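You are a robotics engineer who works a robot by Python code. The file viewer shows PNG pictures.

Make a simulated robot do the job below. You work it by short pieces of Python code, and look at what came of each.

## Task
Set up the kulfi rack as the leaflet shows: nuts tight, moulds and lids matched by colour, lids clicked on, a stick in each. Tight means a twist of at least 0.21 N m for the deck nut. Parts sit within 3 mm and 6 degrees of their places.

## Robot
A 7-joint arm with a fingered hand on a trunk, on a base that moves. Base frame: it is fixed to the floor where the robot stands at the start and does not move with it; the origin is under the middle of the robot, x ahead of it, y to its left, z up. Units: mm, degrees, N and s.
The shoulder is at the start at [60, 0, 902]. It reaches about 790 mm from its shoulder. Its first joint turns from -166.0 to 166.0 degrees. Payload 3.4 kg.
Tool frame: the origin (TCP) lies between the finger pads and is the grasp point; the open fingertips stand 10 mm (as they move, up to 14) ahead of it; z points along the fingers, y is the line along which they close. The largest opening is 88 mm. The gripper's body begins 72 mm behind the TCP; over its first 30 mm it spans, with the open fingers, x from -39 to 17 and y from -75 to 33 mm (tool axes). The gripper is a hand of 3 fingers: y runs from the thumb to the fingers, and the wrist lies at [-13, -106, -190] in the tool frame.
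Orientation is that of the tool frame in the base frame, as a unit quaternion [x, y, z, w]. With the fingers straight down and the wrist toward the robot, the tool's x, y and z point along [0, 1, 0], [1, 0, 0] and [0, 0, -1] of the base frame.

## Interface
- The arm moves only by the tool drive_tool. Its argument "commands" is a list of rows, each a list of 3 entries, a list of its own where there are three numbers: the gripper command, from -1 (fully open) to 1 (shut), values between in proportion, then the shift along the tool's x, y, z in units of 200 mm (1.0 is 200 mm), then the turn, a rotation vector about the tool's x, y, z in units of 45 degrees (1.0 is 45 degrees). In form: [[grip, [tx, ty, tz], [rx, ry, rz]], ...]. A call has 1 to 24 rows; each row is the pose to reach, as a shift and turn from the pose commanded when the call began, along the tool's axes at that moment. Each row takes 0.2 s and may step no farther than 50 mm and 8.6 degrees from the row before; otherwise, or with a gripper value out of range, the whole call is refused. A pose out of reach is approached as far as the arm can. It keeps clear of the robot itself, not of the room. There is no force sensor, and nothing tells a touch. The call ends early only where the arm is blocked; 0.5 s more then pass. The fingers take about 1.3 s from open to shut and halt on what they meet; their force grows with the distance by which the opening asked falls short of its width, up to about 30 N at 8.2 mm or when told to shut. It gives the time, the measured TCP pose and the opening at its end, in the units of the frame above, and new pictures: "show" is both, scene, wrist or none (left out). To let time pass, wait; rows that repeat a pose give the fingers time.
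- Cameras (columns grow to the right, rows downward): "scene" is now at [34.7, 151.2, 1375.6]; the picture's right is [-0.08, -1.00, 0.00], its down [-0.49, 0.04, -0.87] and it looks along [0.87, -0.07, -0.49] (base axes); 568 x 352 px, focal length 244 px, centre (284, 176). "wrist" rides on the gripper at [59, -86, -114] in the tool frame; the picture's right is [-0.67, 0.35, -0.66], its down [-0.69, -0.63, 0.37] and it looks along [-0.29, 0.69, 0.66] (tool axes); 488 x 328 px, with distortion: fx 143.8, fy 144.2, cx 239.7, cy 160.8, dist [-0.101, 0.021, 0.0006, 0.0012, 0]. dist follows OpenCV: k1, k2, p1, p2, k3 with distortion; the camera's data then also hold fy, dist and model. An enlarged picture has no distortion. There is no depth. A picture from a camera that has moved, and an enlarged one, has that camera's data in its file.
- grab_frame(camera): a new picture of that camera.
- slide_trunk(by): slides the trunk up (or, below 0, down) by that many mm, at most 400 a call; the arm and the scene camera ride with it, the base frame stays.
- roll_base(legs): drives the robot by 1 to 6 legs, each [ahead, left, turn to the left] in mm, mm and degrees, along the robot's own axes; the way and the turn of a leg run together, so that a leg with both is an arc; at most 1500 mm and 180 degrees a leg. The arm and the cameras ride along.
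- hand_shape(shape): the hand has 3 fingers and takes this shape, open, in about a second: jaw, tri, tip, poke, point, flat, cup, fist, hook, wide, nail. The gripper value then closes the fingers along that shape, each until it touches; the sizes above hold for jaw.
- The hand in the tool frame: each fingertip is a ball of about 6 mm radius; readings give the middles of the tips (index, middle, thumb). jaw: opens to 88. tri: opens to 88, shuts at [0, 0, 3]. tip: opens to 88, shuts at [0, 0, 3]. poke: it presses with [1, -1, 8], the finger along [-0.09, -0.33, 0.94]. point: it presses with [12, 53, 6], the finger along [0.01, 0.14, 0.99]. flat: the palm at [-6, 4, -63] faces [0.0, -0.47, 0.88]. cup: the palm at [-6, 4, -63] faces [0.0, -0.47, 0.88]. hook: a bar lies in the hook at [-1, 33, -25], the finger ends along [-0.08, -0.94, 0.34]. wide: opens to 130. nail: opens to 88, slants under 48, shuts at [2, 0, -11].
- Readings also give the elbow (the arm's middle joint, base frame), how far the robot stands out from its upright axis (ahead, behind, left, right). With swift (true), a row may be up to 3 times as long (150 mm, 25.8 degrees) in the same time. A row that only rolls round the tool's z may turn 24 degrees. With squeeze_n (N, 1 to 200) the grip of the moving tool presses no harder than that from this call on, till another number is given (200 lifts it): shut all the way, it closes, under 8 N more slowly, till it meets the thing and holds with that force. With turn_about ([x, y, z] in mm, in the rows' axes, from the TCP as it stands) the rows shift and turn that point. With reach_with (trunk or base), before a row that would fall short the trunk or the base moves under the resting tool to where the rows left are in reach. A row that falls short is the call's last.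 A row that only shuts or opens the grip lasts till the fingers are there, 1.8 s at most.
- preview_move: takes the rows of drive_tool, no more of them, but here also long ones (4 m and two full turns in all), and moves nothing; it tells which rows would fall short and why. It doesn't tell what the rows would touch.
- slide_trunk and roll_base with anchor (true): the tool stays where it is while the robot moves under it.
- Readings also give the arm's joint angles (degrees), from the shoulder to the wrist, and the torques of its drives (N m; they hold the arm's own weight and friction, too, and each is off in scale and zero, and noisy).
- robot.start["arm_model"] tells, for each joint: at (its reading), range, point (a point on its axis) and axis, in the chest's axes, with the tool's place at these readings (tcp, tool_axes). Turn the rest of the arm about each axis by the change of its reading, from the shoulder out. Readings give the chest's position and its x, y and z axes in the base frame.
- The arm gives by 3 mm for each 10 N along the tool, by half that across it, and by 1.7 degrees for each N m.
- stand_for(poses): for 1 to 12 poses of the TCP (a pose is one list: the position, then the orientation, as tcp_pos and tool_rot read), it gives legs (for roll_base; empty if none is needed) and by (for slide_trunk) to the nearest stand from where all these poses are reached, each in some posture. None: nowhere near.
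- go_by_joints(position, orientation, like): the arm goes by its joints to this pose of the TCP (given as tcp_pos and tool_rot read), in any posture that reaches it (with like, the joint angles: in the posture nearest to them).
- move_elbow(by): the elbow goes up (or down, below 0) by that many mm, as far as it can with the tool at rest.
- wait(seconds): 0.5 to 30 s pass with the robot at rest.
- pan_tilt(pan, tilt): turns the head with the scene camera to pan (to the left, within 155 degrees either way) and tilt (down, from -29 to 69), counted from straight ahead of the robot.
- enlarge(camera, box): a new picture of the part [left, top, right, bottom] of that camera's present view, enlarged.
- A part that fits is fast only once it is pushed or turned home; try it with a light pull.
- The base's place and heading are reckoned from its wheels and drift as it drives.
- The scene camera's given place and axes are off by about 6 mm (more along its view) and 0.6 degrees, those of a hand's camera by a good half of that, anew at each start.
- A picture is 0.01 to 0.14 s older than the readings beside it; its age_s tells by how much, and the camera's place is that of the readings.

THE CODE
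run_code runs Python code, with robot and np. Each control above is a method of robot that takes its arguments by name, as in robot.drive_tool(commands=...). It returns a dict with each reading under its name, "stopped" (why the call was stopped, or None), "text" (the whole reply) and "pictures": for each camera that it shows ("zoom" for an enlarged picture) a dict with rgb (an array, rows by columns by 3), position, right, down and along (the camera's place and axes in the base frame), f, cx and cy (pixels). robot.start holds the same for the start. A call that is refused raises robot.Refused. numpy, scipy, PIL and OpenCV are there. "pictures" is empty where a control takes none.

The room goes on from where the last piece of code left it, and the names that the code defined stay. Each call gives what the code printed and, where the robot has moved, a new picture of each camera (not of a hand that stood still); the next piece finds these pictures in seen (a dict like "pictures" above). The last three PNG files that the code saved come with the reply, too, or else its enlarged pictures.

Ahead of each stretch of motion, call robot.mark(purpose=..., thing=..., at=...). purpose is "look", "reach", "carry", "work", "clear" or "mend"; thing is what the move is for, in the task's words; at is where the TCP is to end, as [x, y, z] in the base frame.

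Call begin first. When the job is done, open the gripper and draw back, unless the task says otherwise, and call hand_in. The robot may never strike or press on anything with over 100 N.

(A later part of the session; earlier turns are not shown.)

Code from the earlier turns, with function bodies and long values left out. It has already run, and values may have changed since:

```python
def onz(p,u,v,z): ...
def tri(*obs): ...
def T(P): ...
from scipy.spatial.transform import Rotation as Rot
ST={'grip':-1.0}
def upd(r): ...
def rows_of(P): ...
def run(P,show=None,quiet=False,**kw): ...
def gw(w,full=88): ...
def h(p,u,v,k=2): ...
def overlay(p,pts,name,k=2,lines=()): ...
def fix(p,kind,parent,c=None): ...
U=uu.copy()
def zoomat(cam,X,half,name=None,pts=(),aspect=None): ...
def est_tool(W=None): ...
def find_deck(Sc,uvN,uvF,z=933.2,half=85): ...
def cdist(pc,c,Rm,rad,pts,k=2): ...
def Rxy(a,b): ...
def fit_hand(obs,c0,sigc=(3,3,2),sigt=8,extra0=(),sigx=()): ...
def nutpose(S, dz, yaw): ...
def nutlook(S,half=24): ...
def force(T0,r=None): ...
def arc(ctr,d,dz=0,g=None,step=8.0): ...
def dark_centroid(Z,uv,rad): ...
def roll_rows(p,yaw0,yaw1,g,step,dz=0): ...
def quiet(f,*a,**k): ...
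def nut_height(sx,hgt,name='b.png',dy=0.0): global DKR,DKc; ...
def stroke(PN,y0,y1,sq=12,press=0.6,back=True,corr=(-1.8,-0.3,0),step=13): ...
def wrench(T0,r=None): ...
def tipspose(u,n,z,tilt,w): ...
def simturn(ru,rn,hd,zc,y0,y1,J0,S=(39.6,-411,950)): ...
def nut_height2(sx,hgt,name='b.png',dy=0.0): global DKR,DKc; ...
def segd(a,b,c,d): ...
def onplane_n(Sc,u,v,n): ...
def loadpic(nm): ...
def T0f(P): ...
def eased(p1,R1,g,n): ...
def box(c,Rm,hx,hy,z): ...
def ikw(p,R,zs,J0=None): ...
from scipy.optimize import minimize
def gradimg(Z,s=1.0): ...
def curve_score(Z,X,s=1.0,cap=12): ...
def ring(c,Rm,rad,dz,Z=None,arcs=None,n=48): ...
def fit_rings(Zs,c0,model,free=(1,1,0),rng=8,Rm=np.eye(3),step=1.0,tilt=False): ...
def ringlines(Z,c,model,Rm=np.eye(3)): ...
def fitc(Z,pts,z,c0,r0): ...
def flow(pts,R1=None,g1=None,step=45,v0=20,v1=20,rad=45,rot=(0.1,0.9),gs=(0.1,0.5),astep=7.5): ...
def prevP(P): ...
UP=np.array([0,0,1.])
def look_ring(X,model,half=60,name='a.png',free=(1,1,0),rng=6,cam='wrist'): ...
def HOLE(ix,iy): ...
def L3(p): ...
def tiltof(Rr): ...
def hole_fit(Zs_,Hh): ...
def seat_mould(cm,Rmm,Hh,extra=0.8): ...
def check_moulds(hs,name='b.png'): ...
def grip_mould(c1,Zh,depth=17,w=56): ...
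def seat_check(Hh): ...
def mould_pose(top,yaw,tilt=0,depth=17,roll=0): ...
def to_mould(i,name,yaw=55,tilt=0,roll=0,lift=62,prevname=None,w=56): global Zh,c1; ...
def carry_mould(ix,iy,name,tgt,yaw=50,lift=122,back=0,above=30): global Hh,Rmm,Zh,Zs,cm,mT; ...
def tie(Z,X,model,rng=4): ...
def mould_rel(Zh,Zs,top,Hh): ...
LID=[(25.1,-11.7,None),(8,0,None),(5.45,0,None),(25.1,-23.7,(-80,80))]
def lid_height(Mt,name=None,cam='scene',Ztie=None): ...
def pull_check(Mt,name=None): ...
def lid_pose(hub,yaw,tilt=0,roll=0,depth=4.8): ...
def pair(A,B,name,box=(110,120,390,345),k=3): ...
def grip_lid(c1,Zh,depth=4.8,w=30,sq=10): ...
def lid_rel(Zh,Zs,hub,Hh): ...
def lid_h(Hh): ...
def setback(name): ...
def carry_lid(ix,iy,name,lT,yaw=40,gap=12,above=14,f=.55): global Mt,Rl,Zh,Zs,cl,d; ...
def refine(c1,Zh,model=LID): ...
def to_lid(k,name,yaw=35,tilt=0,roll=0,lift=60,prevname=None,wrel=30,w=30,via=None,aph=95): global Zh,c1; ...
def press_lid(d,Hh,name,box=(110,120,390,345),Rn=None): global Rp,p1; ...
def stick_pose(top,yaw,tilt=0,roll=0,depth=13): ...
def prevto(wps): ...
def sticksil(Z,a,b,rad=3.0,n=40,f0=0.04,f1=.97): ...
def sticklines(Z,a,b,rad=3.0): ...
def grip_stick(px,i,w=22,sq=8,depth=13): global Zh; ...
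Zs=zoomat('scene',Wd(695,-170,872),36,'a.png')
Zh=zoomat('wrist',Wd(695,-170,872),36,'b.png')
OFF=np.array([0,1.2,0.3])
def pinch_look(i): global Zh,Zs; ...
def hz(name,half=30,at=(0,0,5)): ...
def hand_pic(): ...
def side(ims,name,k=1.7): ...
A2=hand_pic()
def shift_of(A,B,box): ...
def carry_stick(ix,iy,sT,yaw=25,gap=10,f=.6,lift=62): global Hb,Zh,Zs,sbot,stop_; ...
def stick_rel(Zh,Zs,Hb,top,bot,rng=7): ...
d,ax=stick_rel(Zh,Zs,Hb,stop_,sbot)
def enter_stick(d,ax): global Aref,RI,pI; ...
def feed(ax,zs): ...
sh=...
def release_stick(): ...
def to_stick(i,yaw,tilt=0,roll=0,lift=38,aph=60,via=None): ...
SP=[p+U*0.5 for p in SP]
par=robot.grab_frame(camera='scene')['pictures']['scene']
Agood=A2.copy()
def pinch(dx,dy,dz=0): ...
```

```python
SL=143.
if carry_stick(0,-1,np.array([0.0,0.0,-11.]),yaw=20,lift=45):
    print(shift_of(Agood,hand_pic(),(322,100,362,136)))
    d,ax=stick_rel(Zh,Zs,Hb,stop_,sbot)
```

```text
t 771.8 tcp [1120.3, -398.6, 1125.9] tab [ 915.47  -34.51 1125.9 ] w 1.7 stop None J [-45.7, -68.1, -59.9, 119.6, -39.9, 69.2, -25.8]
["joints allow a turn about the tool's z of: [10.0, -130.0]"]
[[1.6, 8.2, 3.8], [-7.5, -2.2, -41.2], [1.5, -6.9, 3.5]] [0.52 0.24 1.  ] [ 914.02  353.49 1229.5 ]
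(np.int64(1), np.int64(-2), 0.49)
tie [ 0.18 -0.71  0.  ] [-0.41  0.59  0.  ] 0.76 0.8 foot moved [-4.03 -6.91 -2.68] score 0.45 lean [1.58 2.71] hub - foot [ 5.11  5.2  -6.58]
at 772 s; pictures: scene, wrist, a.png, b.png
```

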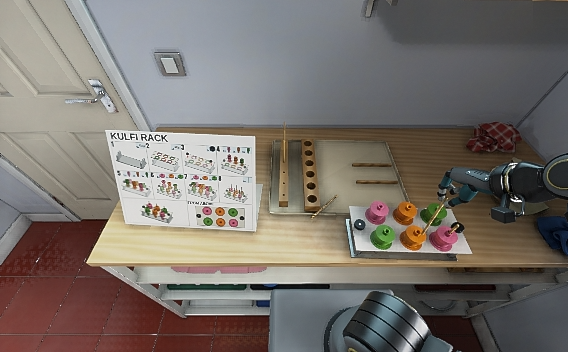

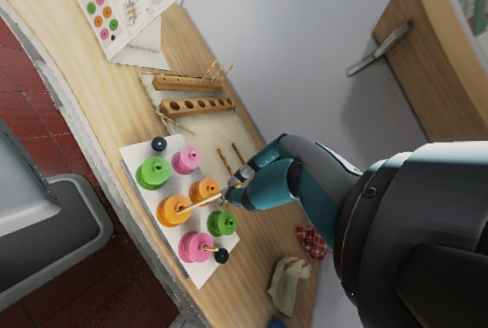

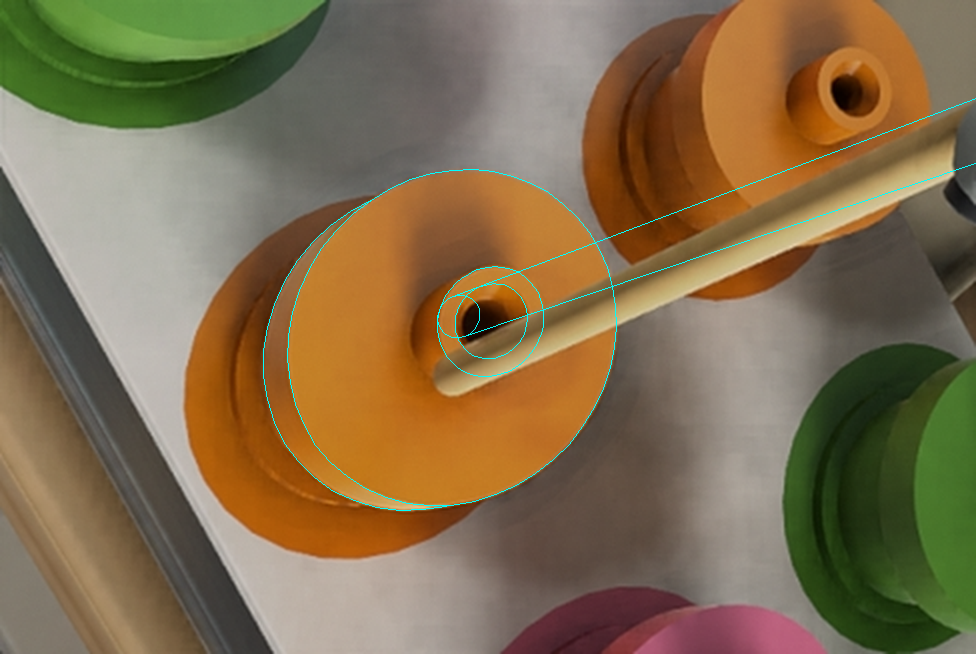

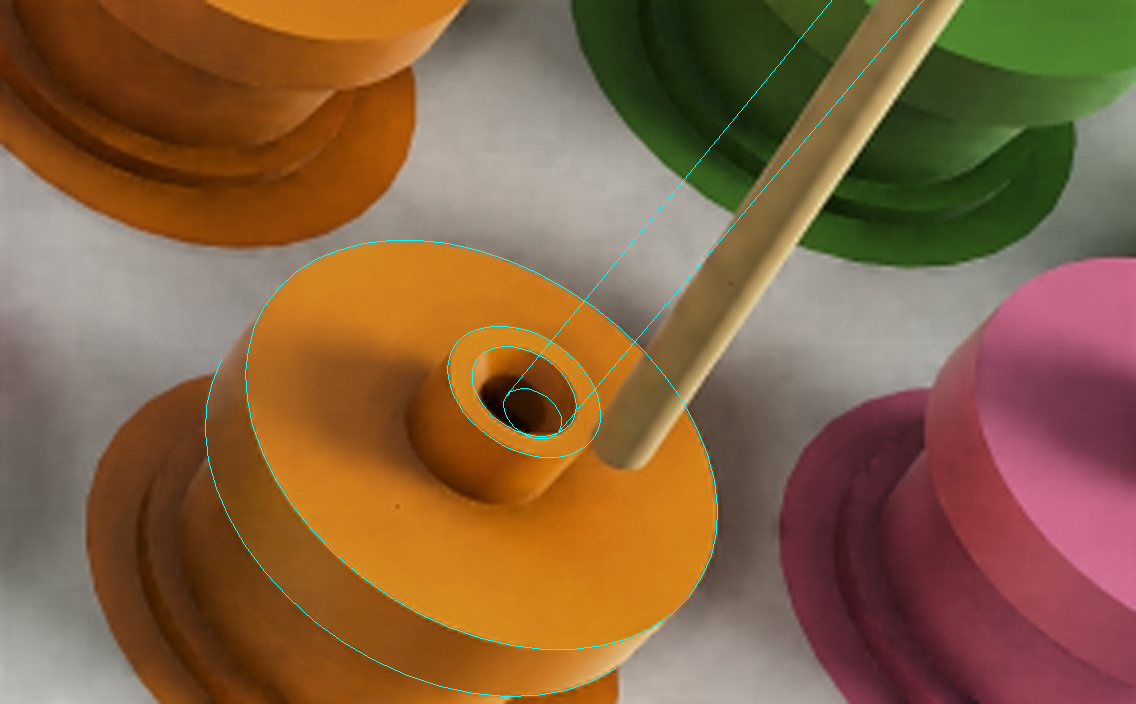

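```python
X,e=tri(h(Zh,454,375),h(Zs,622,445));print(X-sbot,e)
d,ax=stick_rel(Zh,Zs,Hb,stop_,X,rng=2)
side([Agood,hand_pic()],'c.png');print(ST['cR'].T@ax)
```

```text
[  1.   -12.77   0.13] [0.8, 0.8]
tie [ 0.18 -0.71  0.  ] [-0.41  0.59  0.  ] 0.76 0.8 foot moved [-0.27 -0.53  0.39] score 0.86 lean [-0.29  5.33] hub - foot [ 0.35 11.59 -9.78]
[-0.01  0.09 -1.  ]
at 772 s; pictures: a.png, b.png, c.png
```

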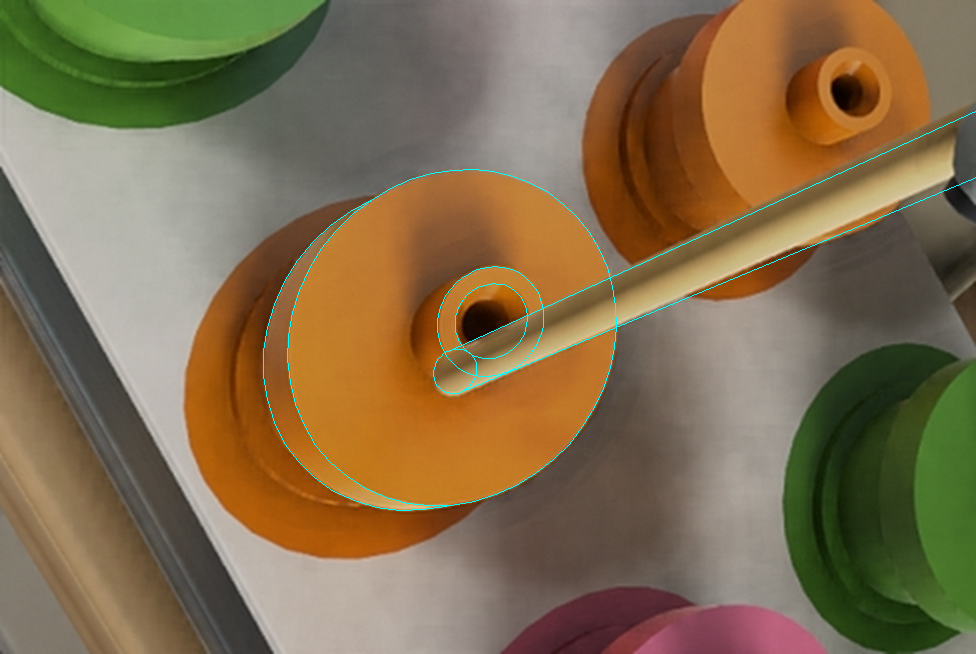

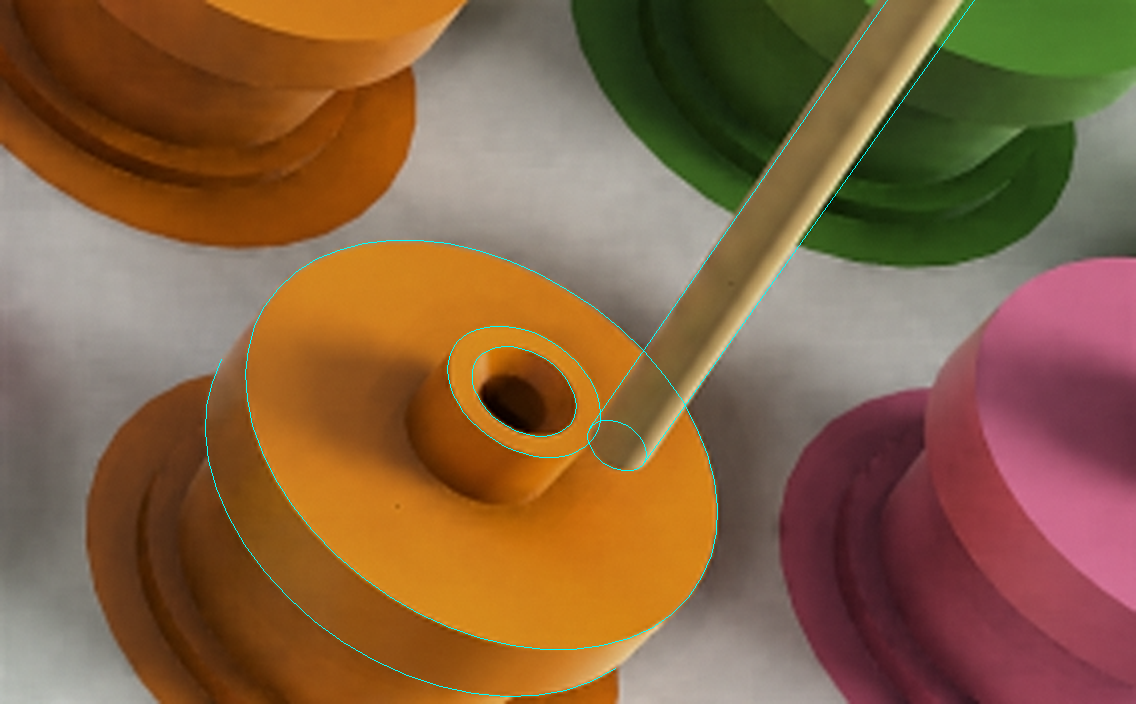

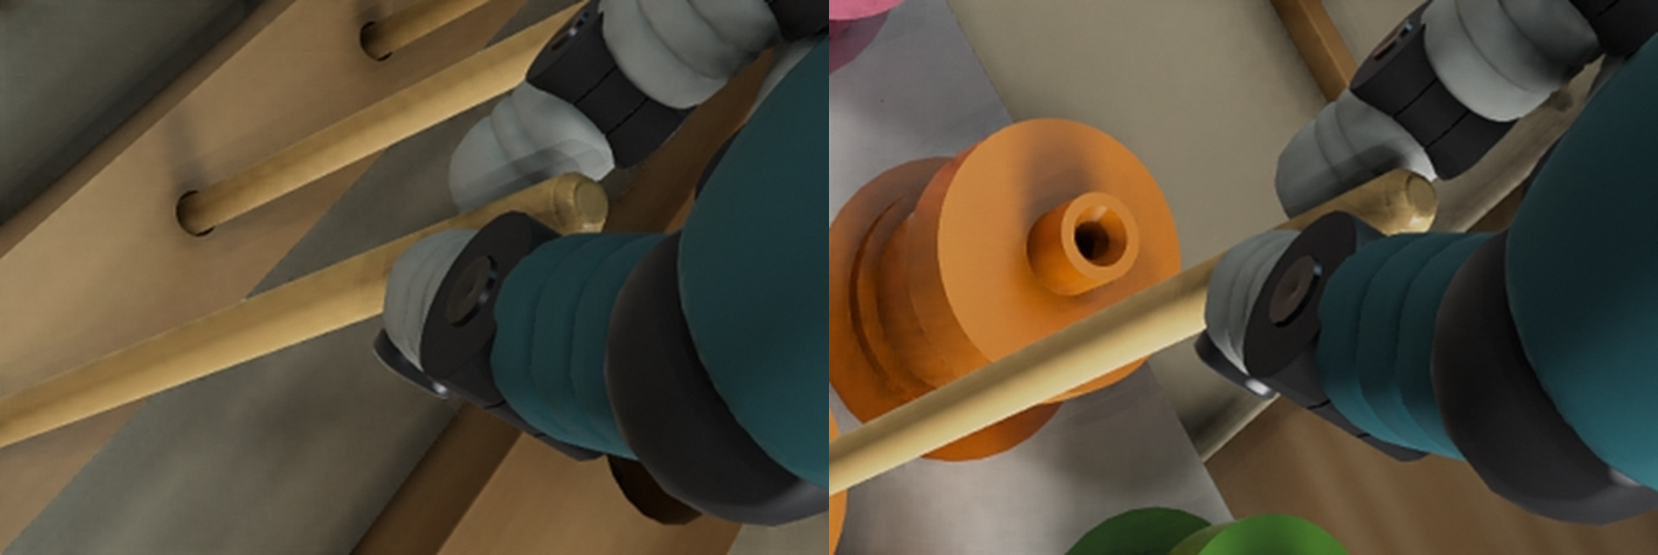

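```python
def upright(d,ax,above=7):
    global Zh,Zs,stop_,sbot
    foot=Hb-d;Rc_=Rot.from_rotvec(np.cross(ax,UP)/np.linalg.norm(np.cross(ax,UP))*np.arccos(ax[2])).as_matrix()
    arm=ax*(SL-11-0);arm=ST['p']-ST['p']+arm
    dd=d+UP*above+(Rc_@arm-arm);Rn=Rc_@ST['cR'];p1=ST['cp']+dd
    t=robot.preview_move(commands=rows_of([(p1,Rn,ST['grip']),(p1-UP*114,Rn,ST['grip'])]))['text']
    if 'every row' not in t: print(t);return None
    run(eased(p1,Rn,ST['grip'],4),quiet=True)
    sbot=Hb+UP*above;stop_=sbot+UP*SL
    Zh=zoomat('wrist',Hb+UP*5,40);Zs=zoomat('scene',Hb+UP*10,24)
    return stick_rel(Zh,Zs,Hb,stop_,sbot,rng=5)
res=upright(d,np.array([-0.005,0.099,0.995]))
if res: d,ax=res
```

```text
tie [-1.28  0.58  0.  ] [-0.33  0.63  0.  ] 0.8 0.79 foot moved [-1.12  4.9   1.76] score 0.83 lean [ 0.46 -1.99] hub - foot [-0.15 -4.32 -8.76]
at 773 s; pictures: scene, wrist, a.png, b.png
```

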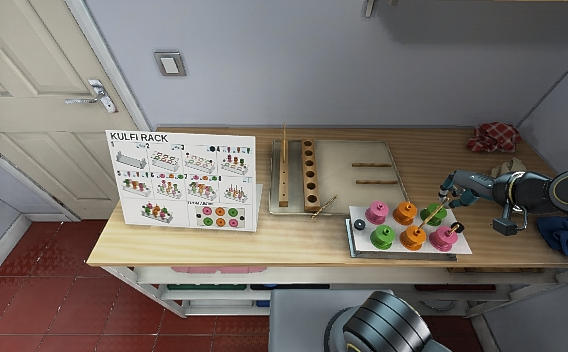

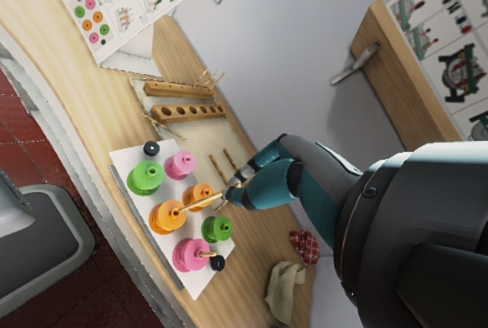

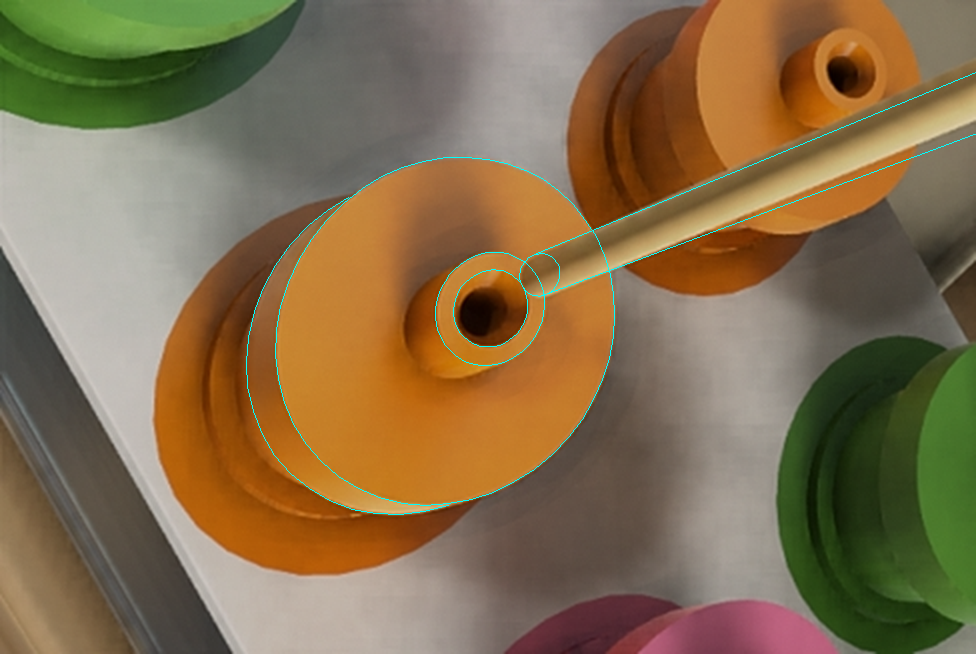

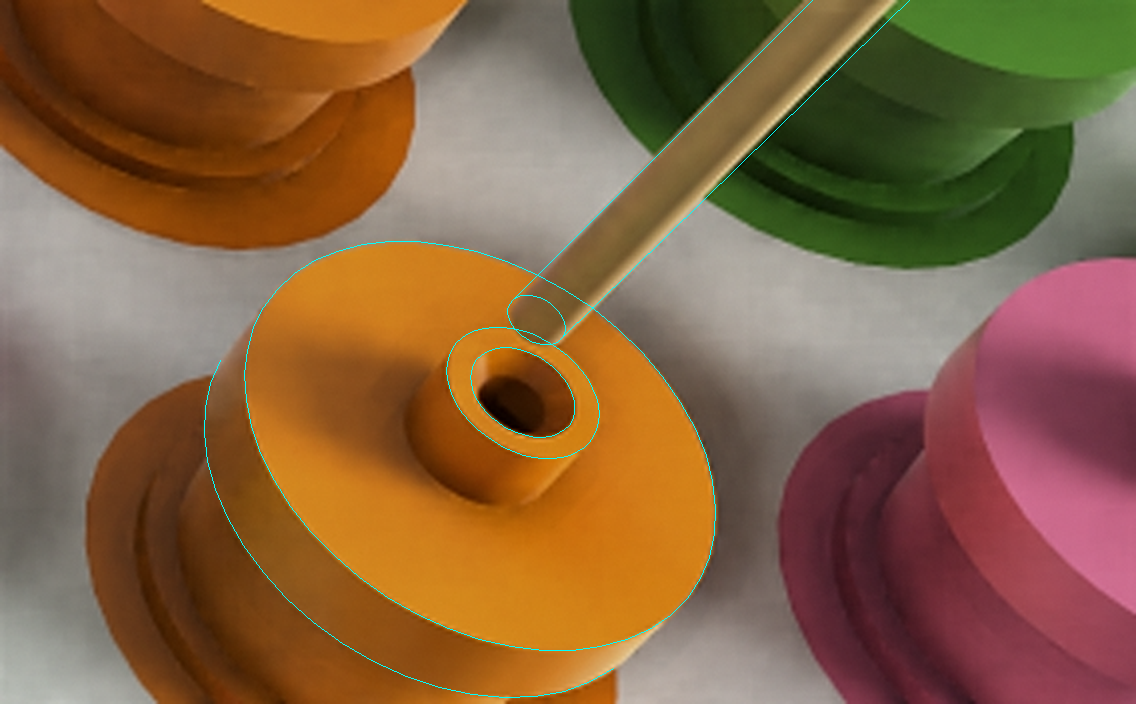

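```python
def near_and_enter(d,ax):
    global pI,RI,Aref,Zh,Zs
    g=ST['grip'];RI=ST['cR'].copy();p1=ST['cp']+d+UP*5
    robot.mark(purpose='work',thing='stick',at=L3(p1-UP*110))
    run([((ST['cp']+p1)/2,RI,g),(p1,RI,g)],quiet=True)
    Zh=zoomat('wrist',Hb+UP*5,40);Zs=zoomat('scene',Hb+UP*10,24);b=Hb+UP*5
    d2,ax2=stick_rel(Zh,Zs,Hb,b+ax*SL,b,rng=3)
    if np.hypot(*d2[:2])>3: return None
    Aref=hand_pic();pI=ST['cp']+d2
    run([(pI+UP*3,RI,g),(pI-UP*2,RI,g),(pI-UP*8,RI,g),(pI-UP*14-ax*[1,1,0]*14,RI,g)],quiet=True)
    sh=shift_of(Aref,hand_pic(),(318,100,360,136));print('top shift',sh)
    zoomat('scene',Hb+UP*10,24,'c.png');return sh
ax=np.array([0.008,-0.012,1.])
sh=near_and_enter(d,ax)
```

```text
tie [ 0.26 -0.86  0.  ] [-0.33  0.64  0.  ] 0.8 0.79 foot moved [-1.67  5.57  0.95] score 0.8 lean [ 1.13 -2.93] hub - foot [ 1.93 -6.42 -5.95]
at 774 s; pictures: scene, wrist, a.png, b.png
```

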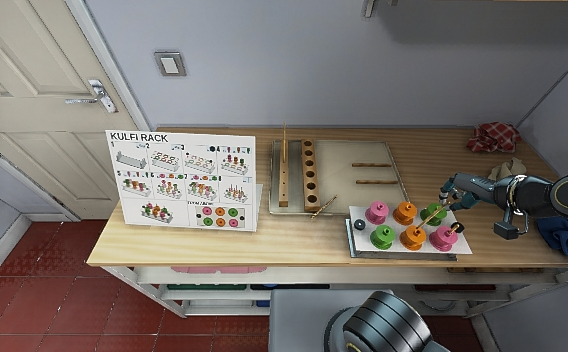

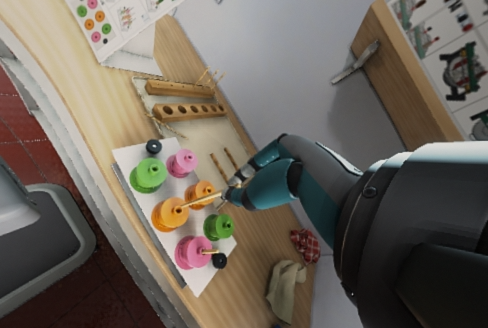

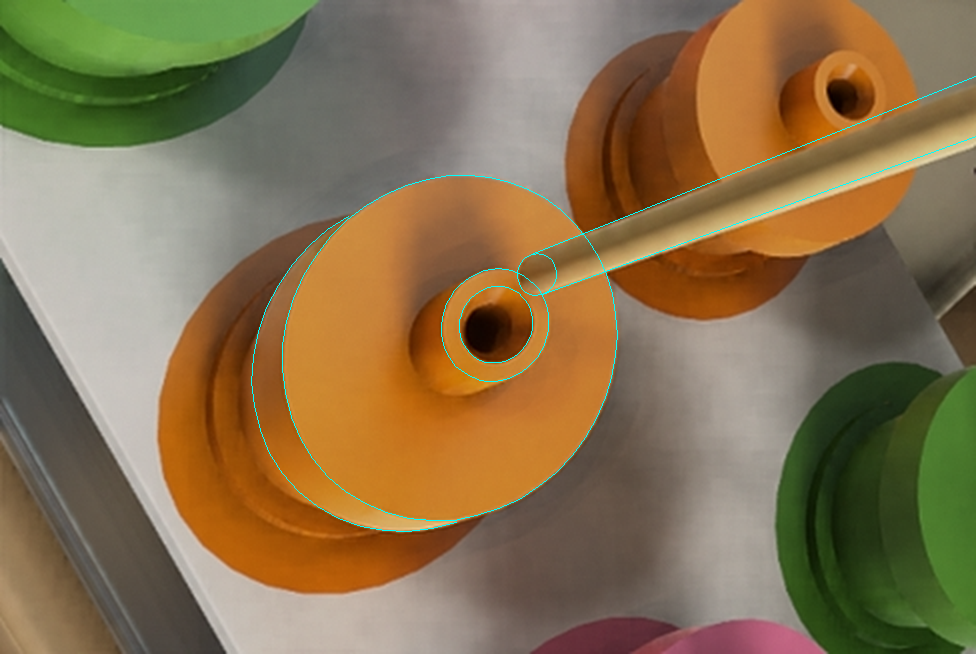

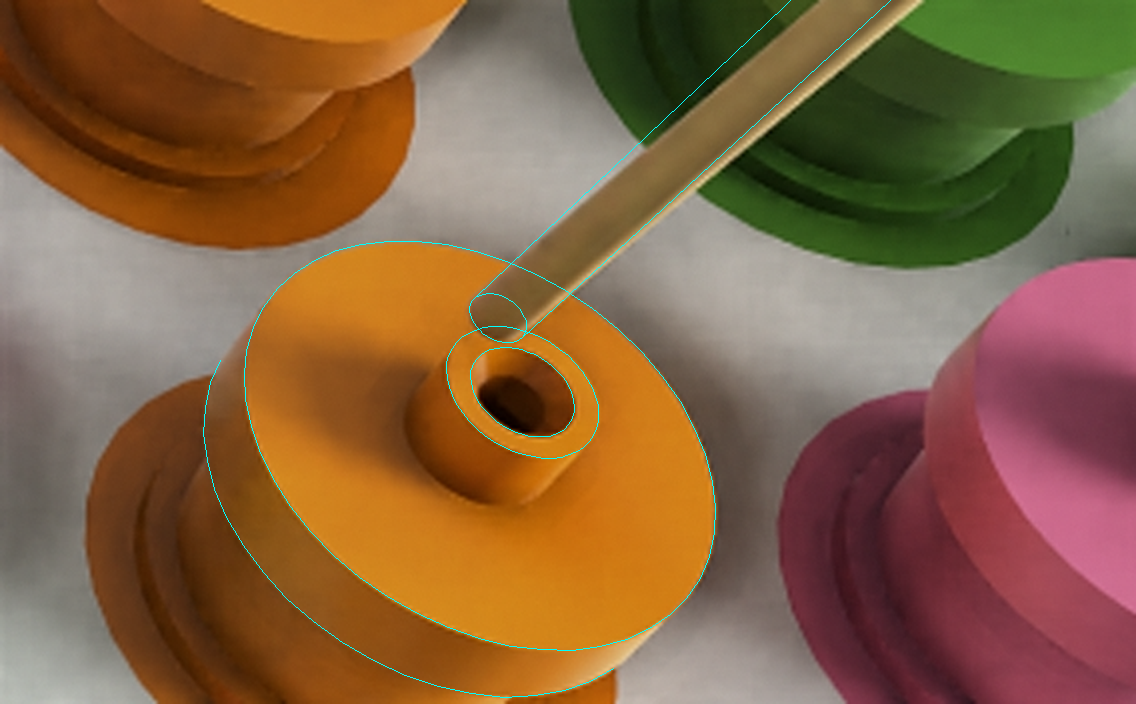

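```python
def foot_now(guess,rng=5):
    global Zh,Zs
    Zh=zoomat('wrist',Hb+UP*5,40);Zs=zoomat('scene',Hb+UP*10,24)
    pe,Re=est_tool(Zh['raw'][2]);top=pe+Re@np.array([0.,0,-11])
    return stick_rel(Zh,Zs,Hb,top,Hb-guess,rng=rng)
d=np.array([1.93,-6.42,-5.95])
for k in range(3):
    upd(robot.wait(seconds=1.0));print(ST['r']['time'],ST['r']['fingertips'],ST['r']['grip_width'])
    d,ax=foot_now(d,5)
side([Agood,hand_pic()],'c.png')
```

```text
775.2 [[1.5, 8.0, 3.7], [-7.1, -2.8, -43.3], [0.1, -8.3, 1.5]] 4.8
tie [ 0.24 -0.71  0.  ] [-0.33  0.69  0.  ] 0.74 0.72 foot moved [ 1.27 -4.73 -0.58] score 0.89 lean [ 0.38 -3.11] hub - foot [ 0.9  -2.4  -5.37]
776.2 [[1.5, 8.0, 3.7], [-7.1, -2.8, -43.3], [0.1, -8.3, 1.5]] 3.5
tie [ 0.23 -0.85  0.  ] [-0.24  0.76  0.  ] 0.73 0.71 foot moved [ 1.32 -3.49 -0.35] score 0.9 lean [-0.05 -2.02] hub - foot [-0.19  0.25 -5.01]
777.2 [[0.4, 7.2, 2.6], [-7.1, -2.8, -43.3], [0.1, -8.3, 1.5]] 3.5
tie [ 0.26 -0.74  0.  ] [-0.25  0.75  0.  ] 0.73 0.71 foot moved [ 0.98 -1.7   0.02] score 0.91 lean [-0.35 -1.65] hub - foot [-0.91  1.21 -5.04]
at 777 s; pictures: scene, wrist, a.png, b.png, c.png
```

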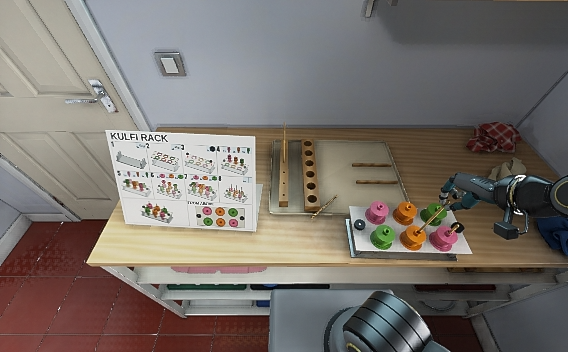

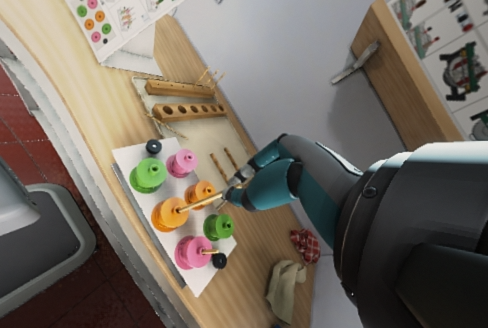

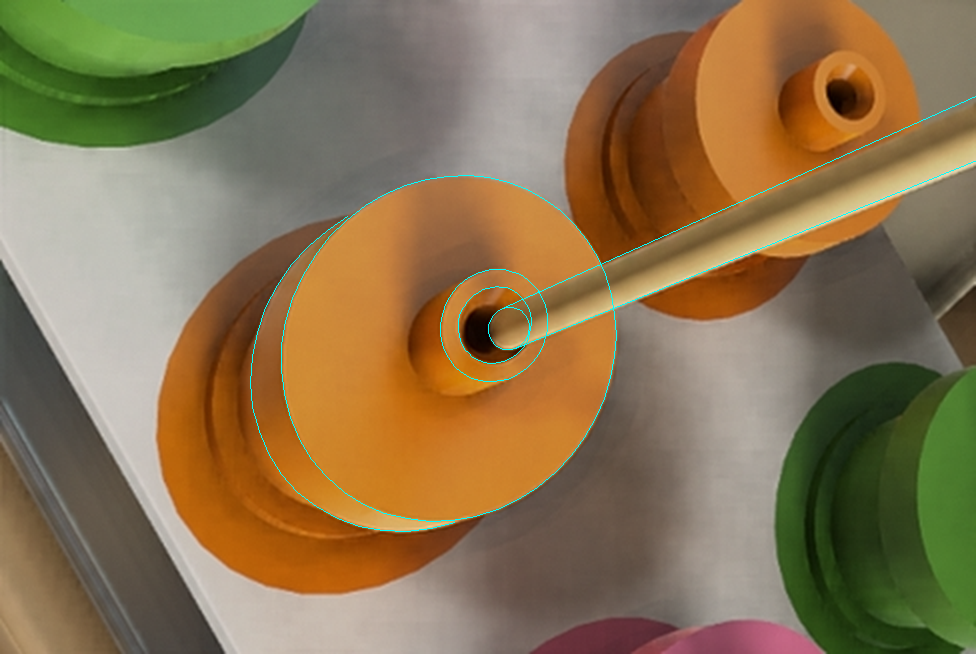

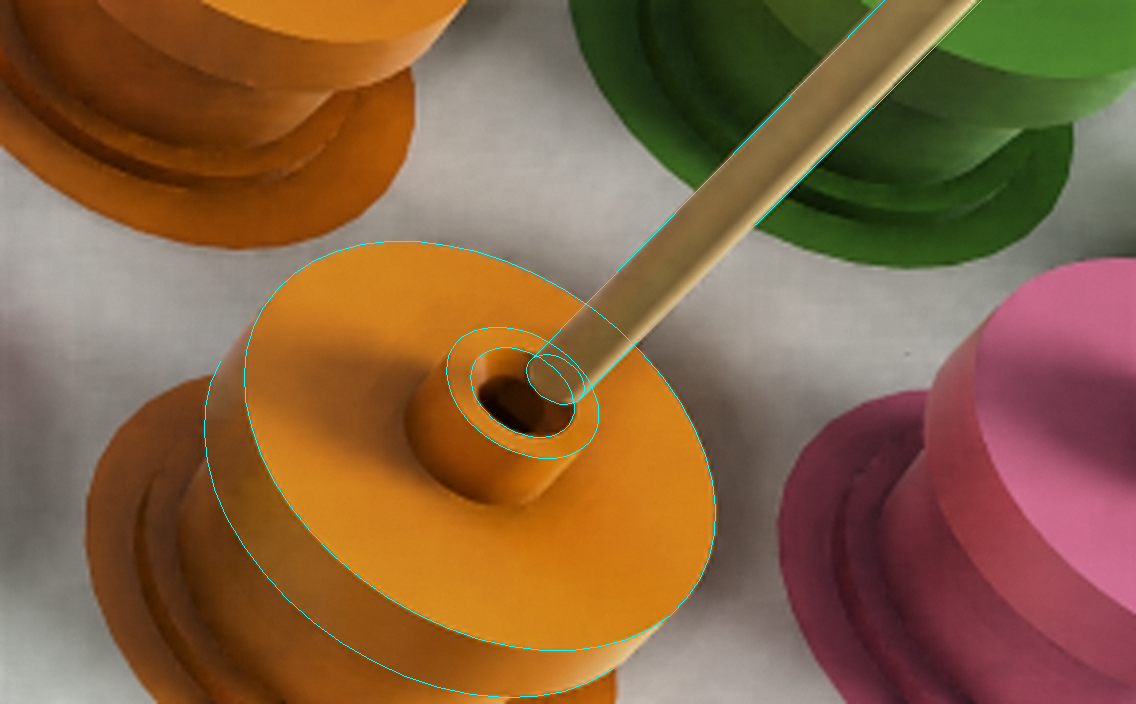

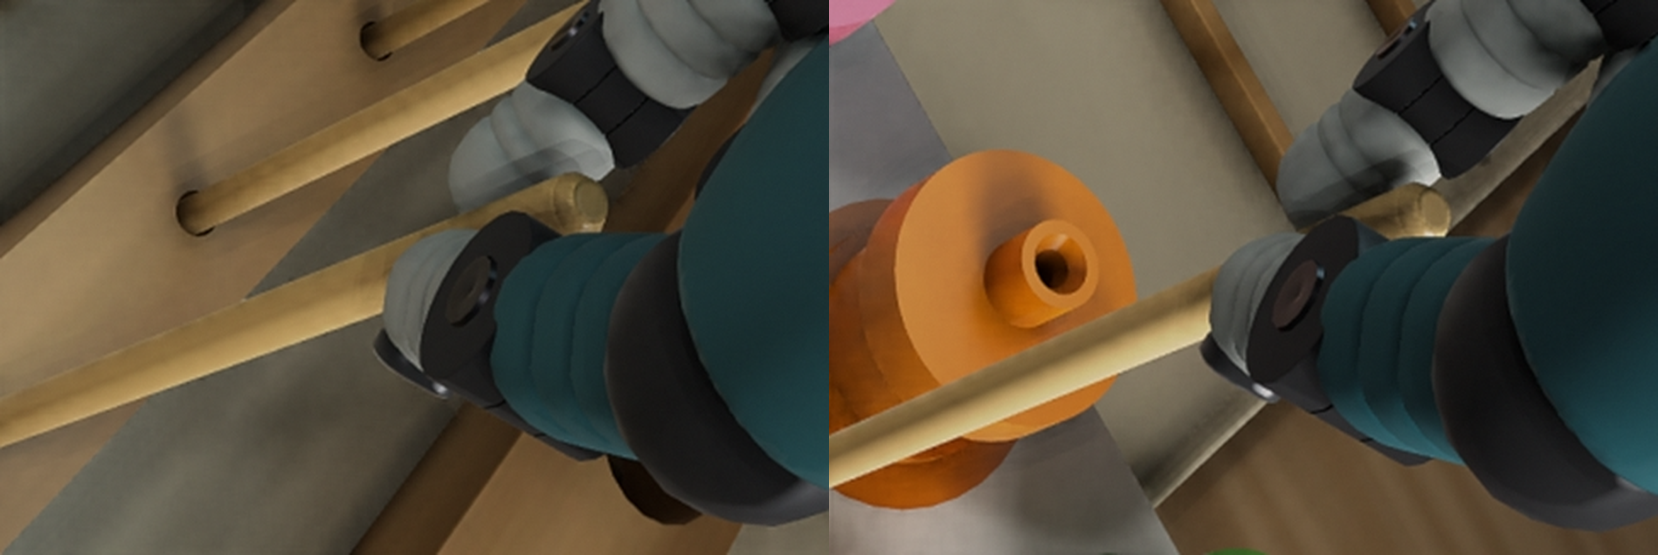

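```python
g=ST['grip'];RI=ST['cR'].copy();pI=ST['cp']+np.array([-1.1,1.4,-5.0]);Aref=hand_pic()
ax=np.array([-0.002,-0.012,1.])
run([(pI+UP*2,RI,g),(pI-UP*4,RI,g),(pI-UP*11,RI,g),(pI-UP*20-ax*[1,1,0]*20,RI,g)],quiet=True)
sh=shift_of(Aref,hand_pic(),(326,104,368,138));print('top shift',sh)
zoomat('scene',Hb+UP*10,24,'c.png');side([Aref,hand_pic()],'a.png')
```

```text
top shift (np.int64(3), np.int64(-5), 0.62)
at 779 s; pictures: scene, wrist, c.png, a.png
```

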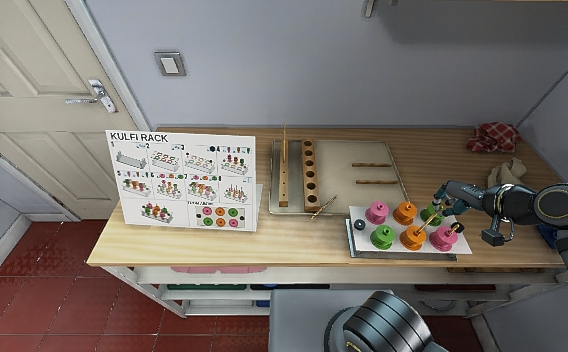

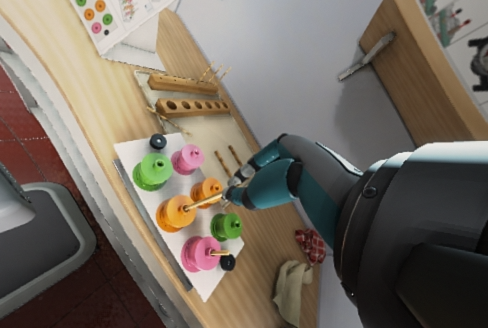

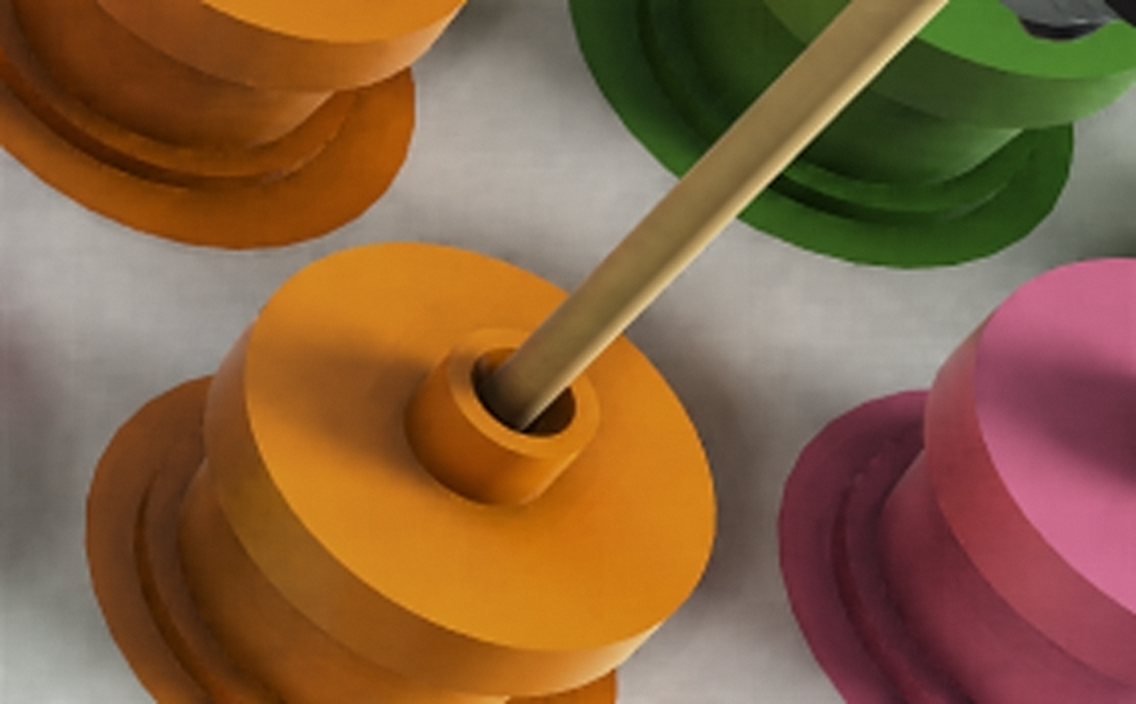

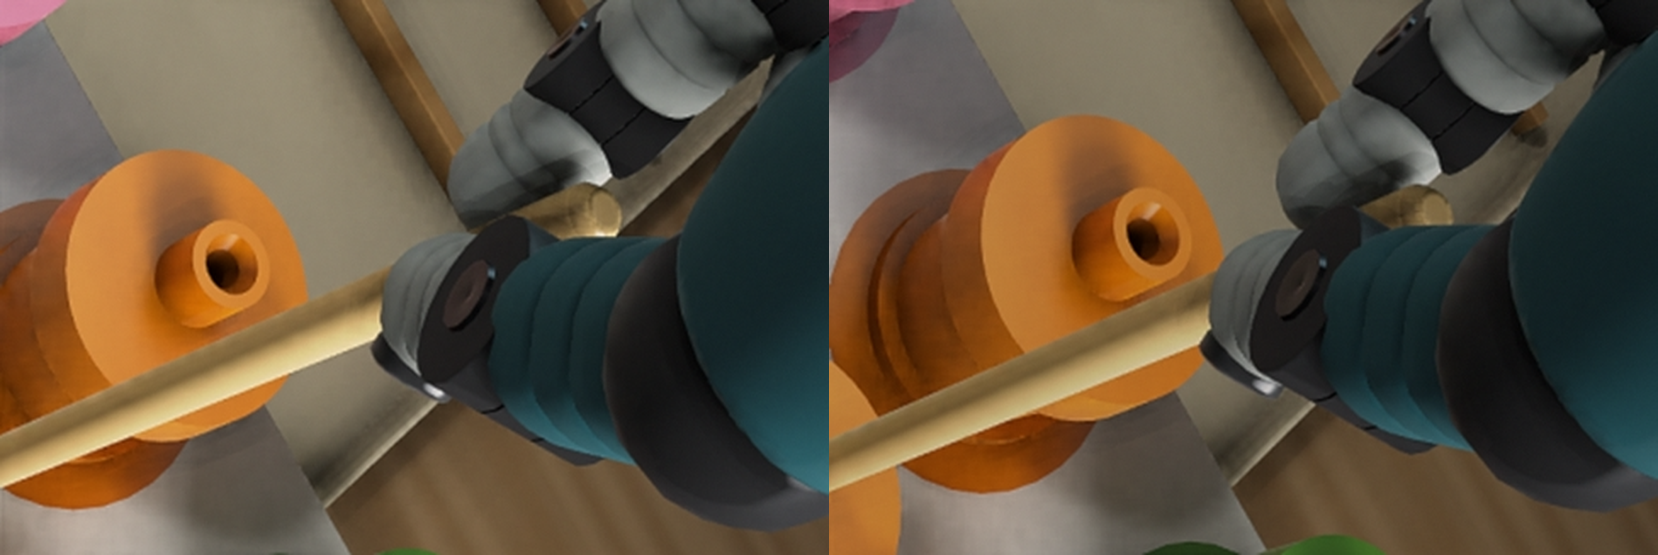

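```python
sh=feed(ax,[34,56,78,94,102,105])
release_stick()
```

```text
105 top shift (np.int64(-1), np.int64(15), 0.6) [1120.1, -401.8, 1011.9] [[0.9, 6.7, 4.2], [-7.2, -2.5, -40.1], [0.0, -8.0, 2.5]]
at 781 s; pictures: scene, wrist, c.png
```

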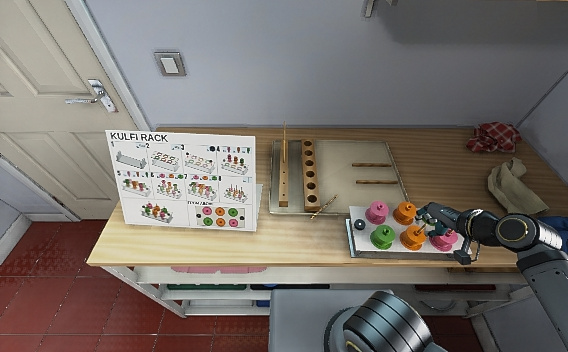

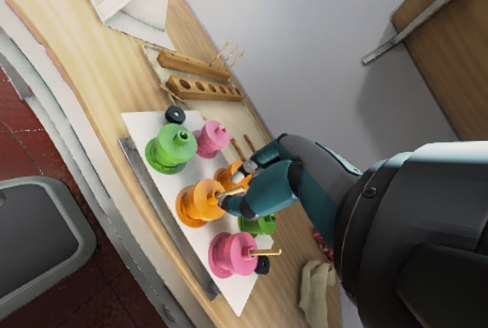

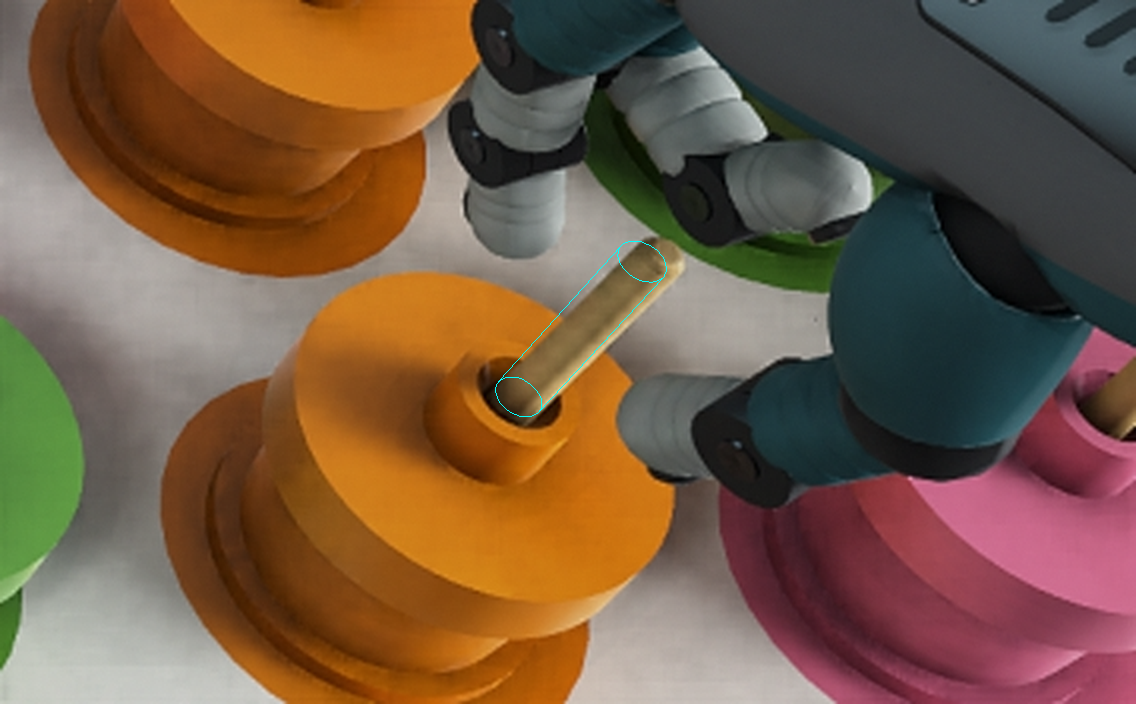

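```python
def stick_pose_meas(ix,iy,cams=('wrist','scene'),names=('a.png','b.png')):
    Hh=HOLE(ix,iy);Hb_=Hh+UP*51.0;Zs_=[];offs=[]
    for cam in cams:
        Z=zoomat(cam,Hb_+UP*8,45 if cam=='wrist' else 26)
        R1,dr,sr=tie(Z,Hh,[(29.45,0,(-80,80))],3);Z2,dl,sl=tie(Z,Hb_,LID,3);Zs_.append(Z2);offs.append((dl-dr).round(1))
    def sc(x,s):
        a=Hb_+[x[0],x[1],0];b=Hb_+[x[2],x[3],36.5+x[4]];v=0
        for Z in Zs_:
            l1,l2=sticksil(Z,a,b,3.0,n=30,f0=.1,f1=.97);v+=curve_score(Z,l1,s)+curve_score(Z,l2,s)+1.0*curve_score(Z,ring(b,np.eye(3),3.0,0,Z,(100,260),n=36),s)
        return v-.5*(x[0]**2+x[1]**2)
    g=np.arange(-3,3.1,1.);best=max((sc([x*.15,y*.15,x,y,z],1.6),x,y,z) for x in g for y in g for z in (-1,1,3))
    x=np.array([best[1]*.15,best[2]*.15,*best[1:]],float)
    for s in (1.6,1.0): x=minimize(lambda x:-sc(x,s),x,method='Nelder-Mead',options=dict(initial_simplex=np.vstack([x,x+np.eye(5)*.5]),xatol=.02,fatol=1e-3)).x
    lean=np.degrees((x[2:4]-x[:2])/(36.5+x[4]))
    print((ix,iy),'lid vs ring',offs,'at hub',x[:2].round(1),'top',x[2:4].round(1),'height',round(38+x[4],1),'lean',lean.round(1),'score',round(sc(x,1.0)/(76*len(cams)),2))
    for Z,nm in zip(Zs_,names):
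        if nm: overlay(Z,[],nm,lines=sticklines(Z,Hb_+[x[0],x[1],0],Hb_+[x[2],x[3],36.5+x[4]])+ringlines(Z,Hb_,LID))
    return x
x=stick_pose_meas(1,-1,names=(None,'c.png'));x=stick_pose_meas(0,-1)
```

```text
(1, -1) lid vs ring [array([-0.2,  1.1,  0. ]), array([0.1, 0.8, 0. ])] at hub [-0.1 -0.4] top [-2.2 -1.5] height 40.7 lean [-3.  -1.7] score 0.6
(0, -1) lid vs ring [array([-0.3,  0.3,  0. ]), array([-0.1,  0.3,  0. ])] at hub [ 0.7 -0.3] top [3.2 0. ] height 38.7 lean [3.8 0.5] score 0.84
at 781 s; pictures: c.png, a.png, b.png
```

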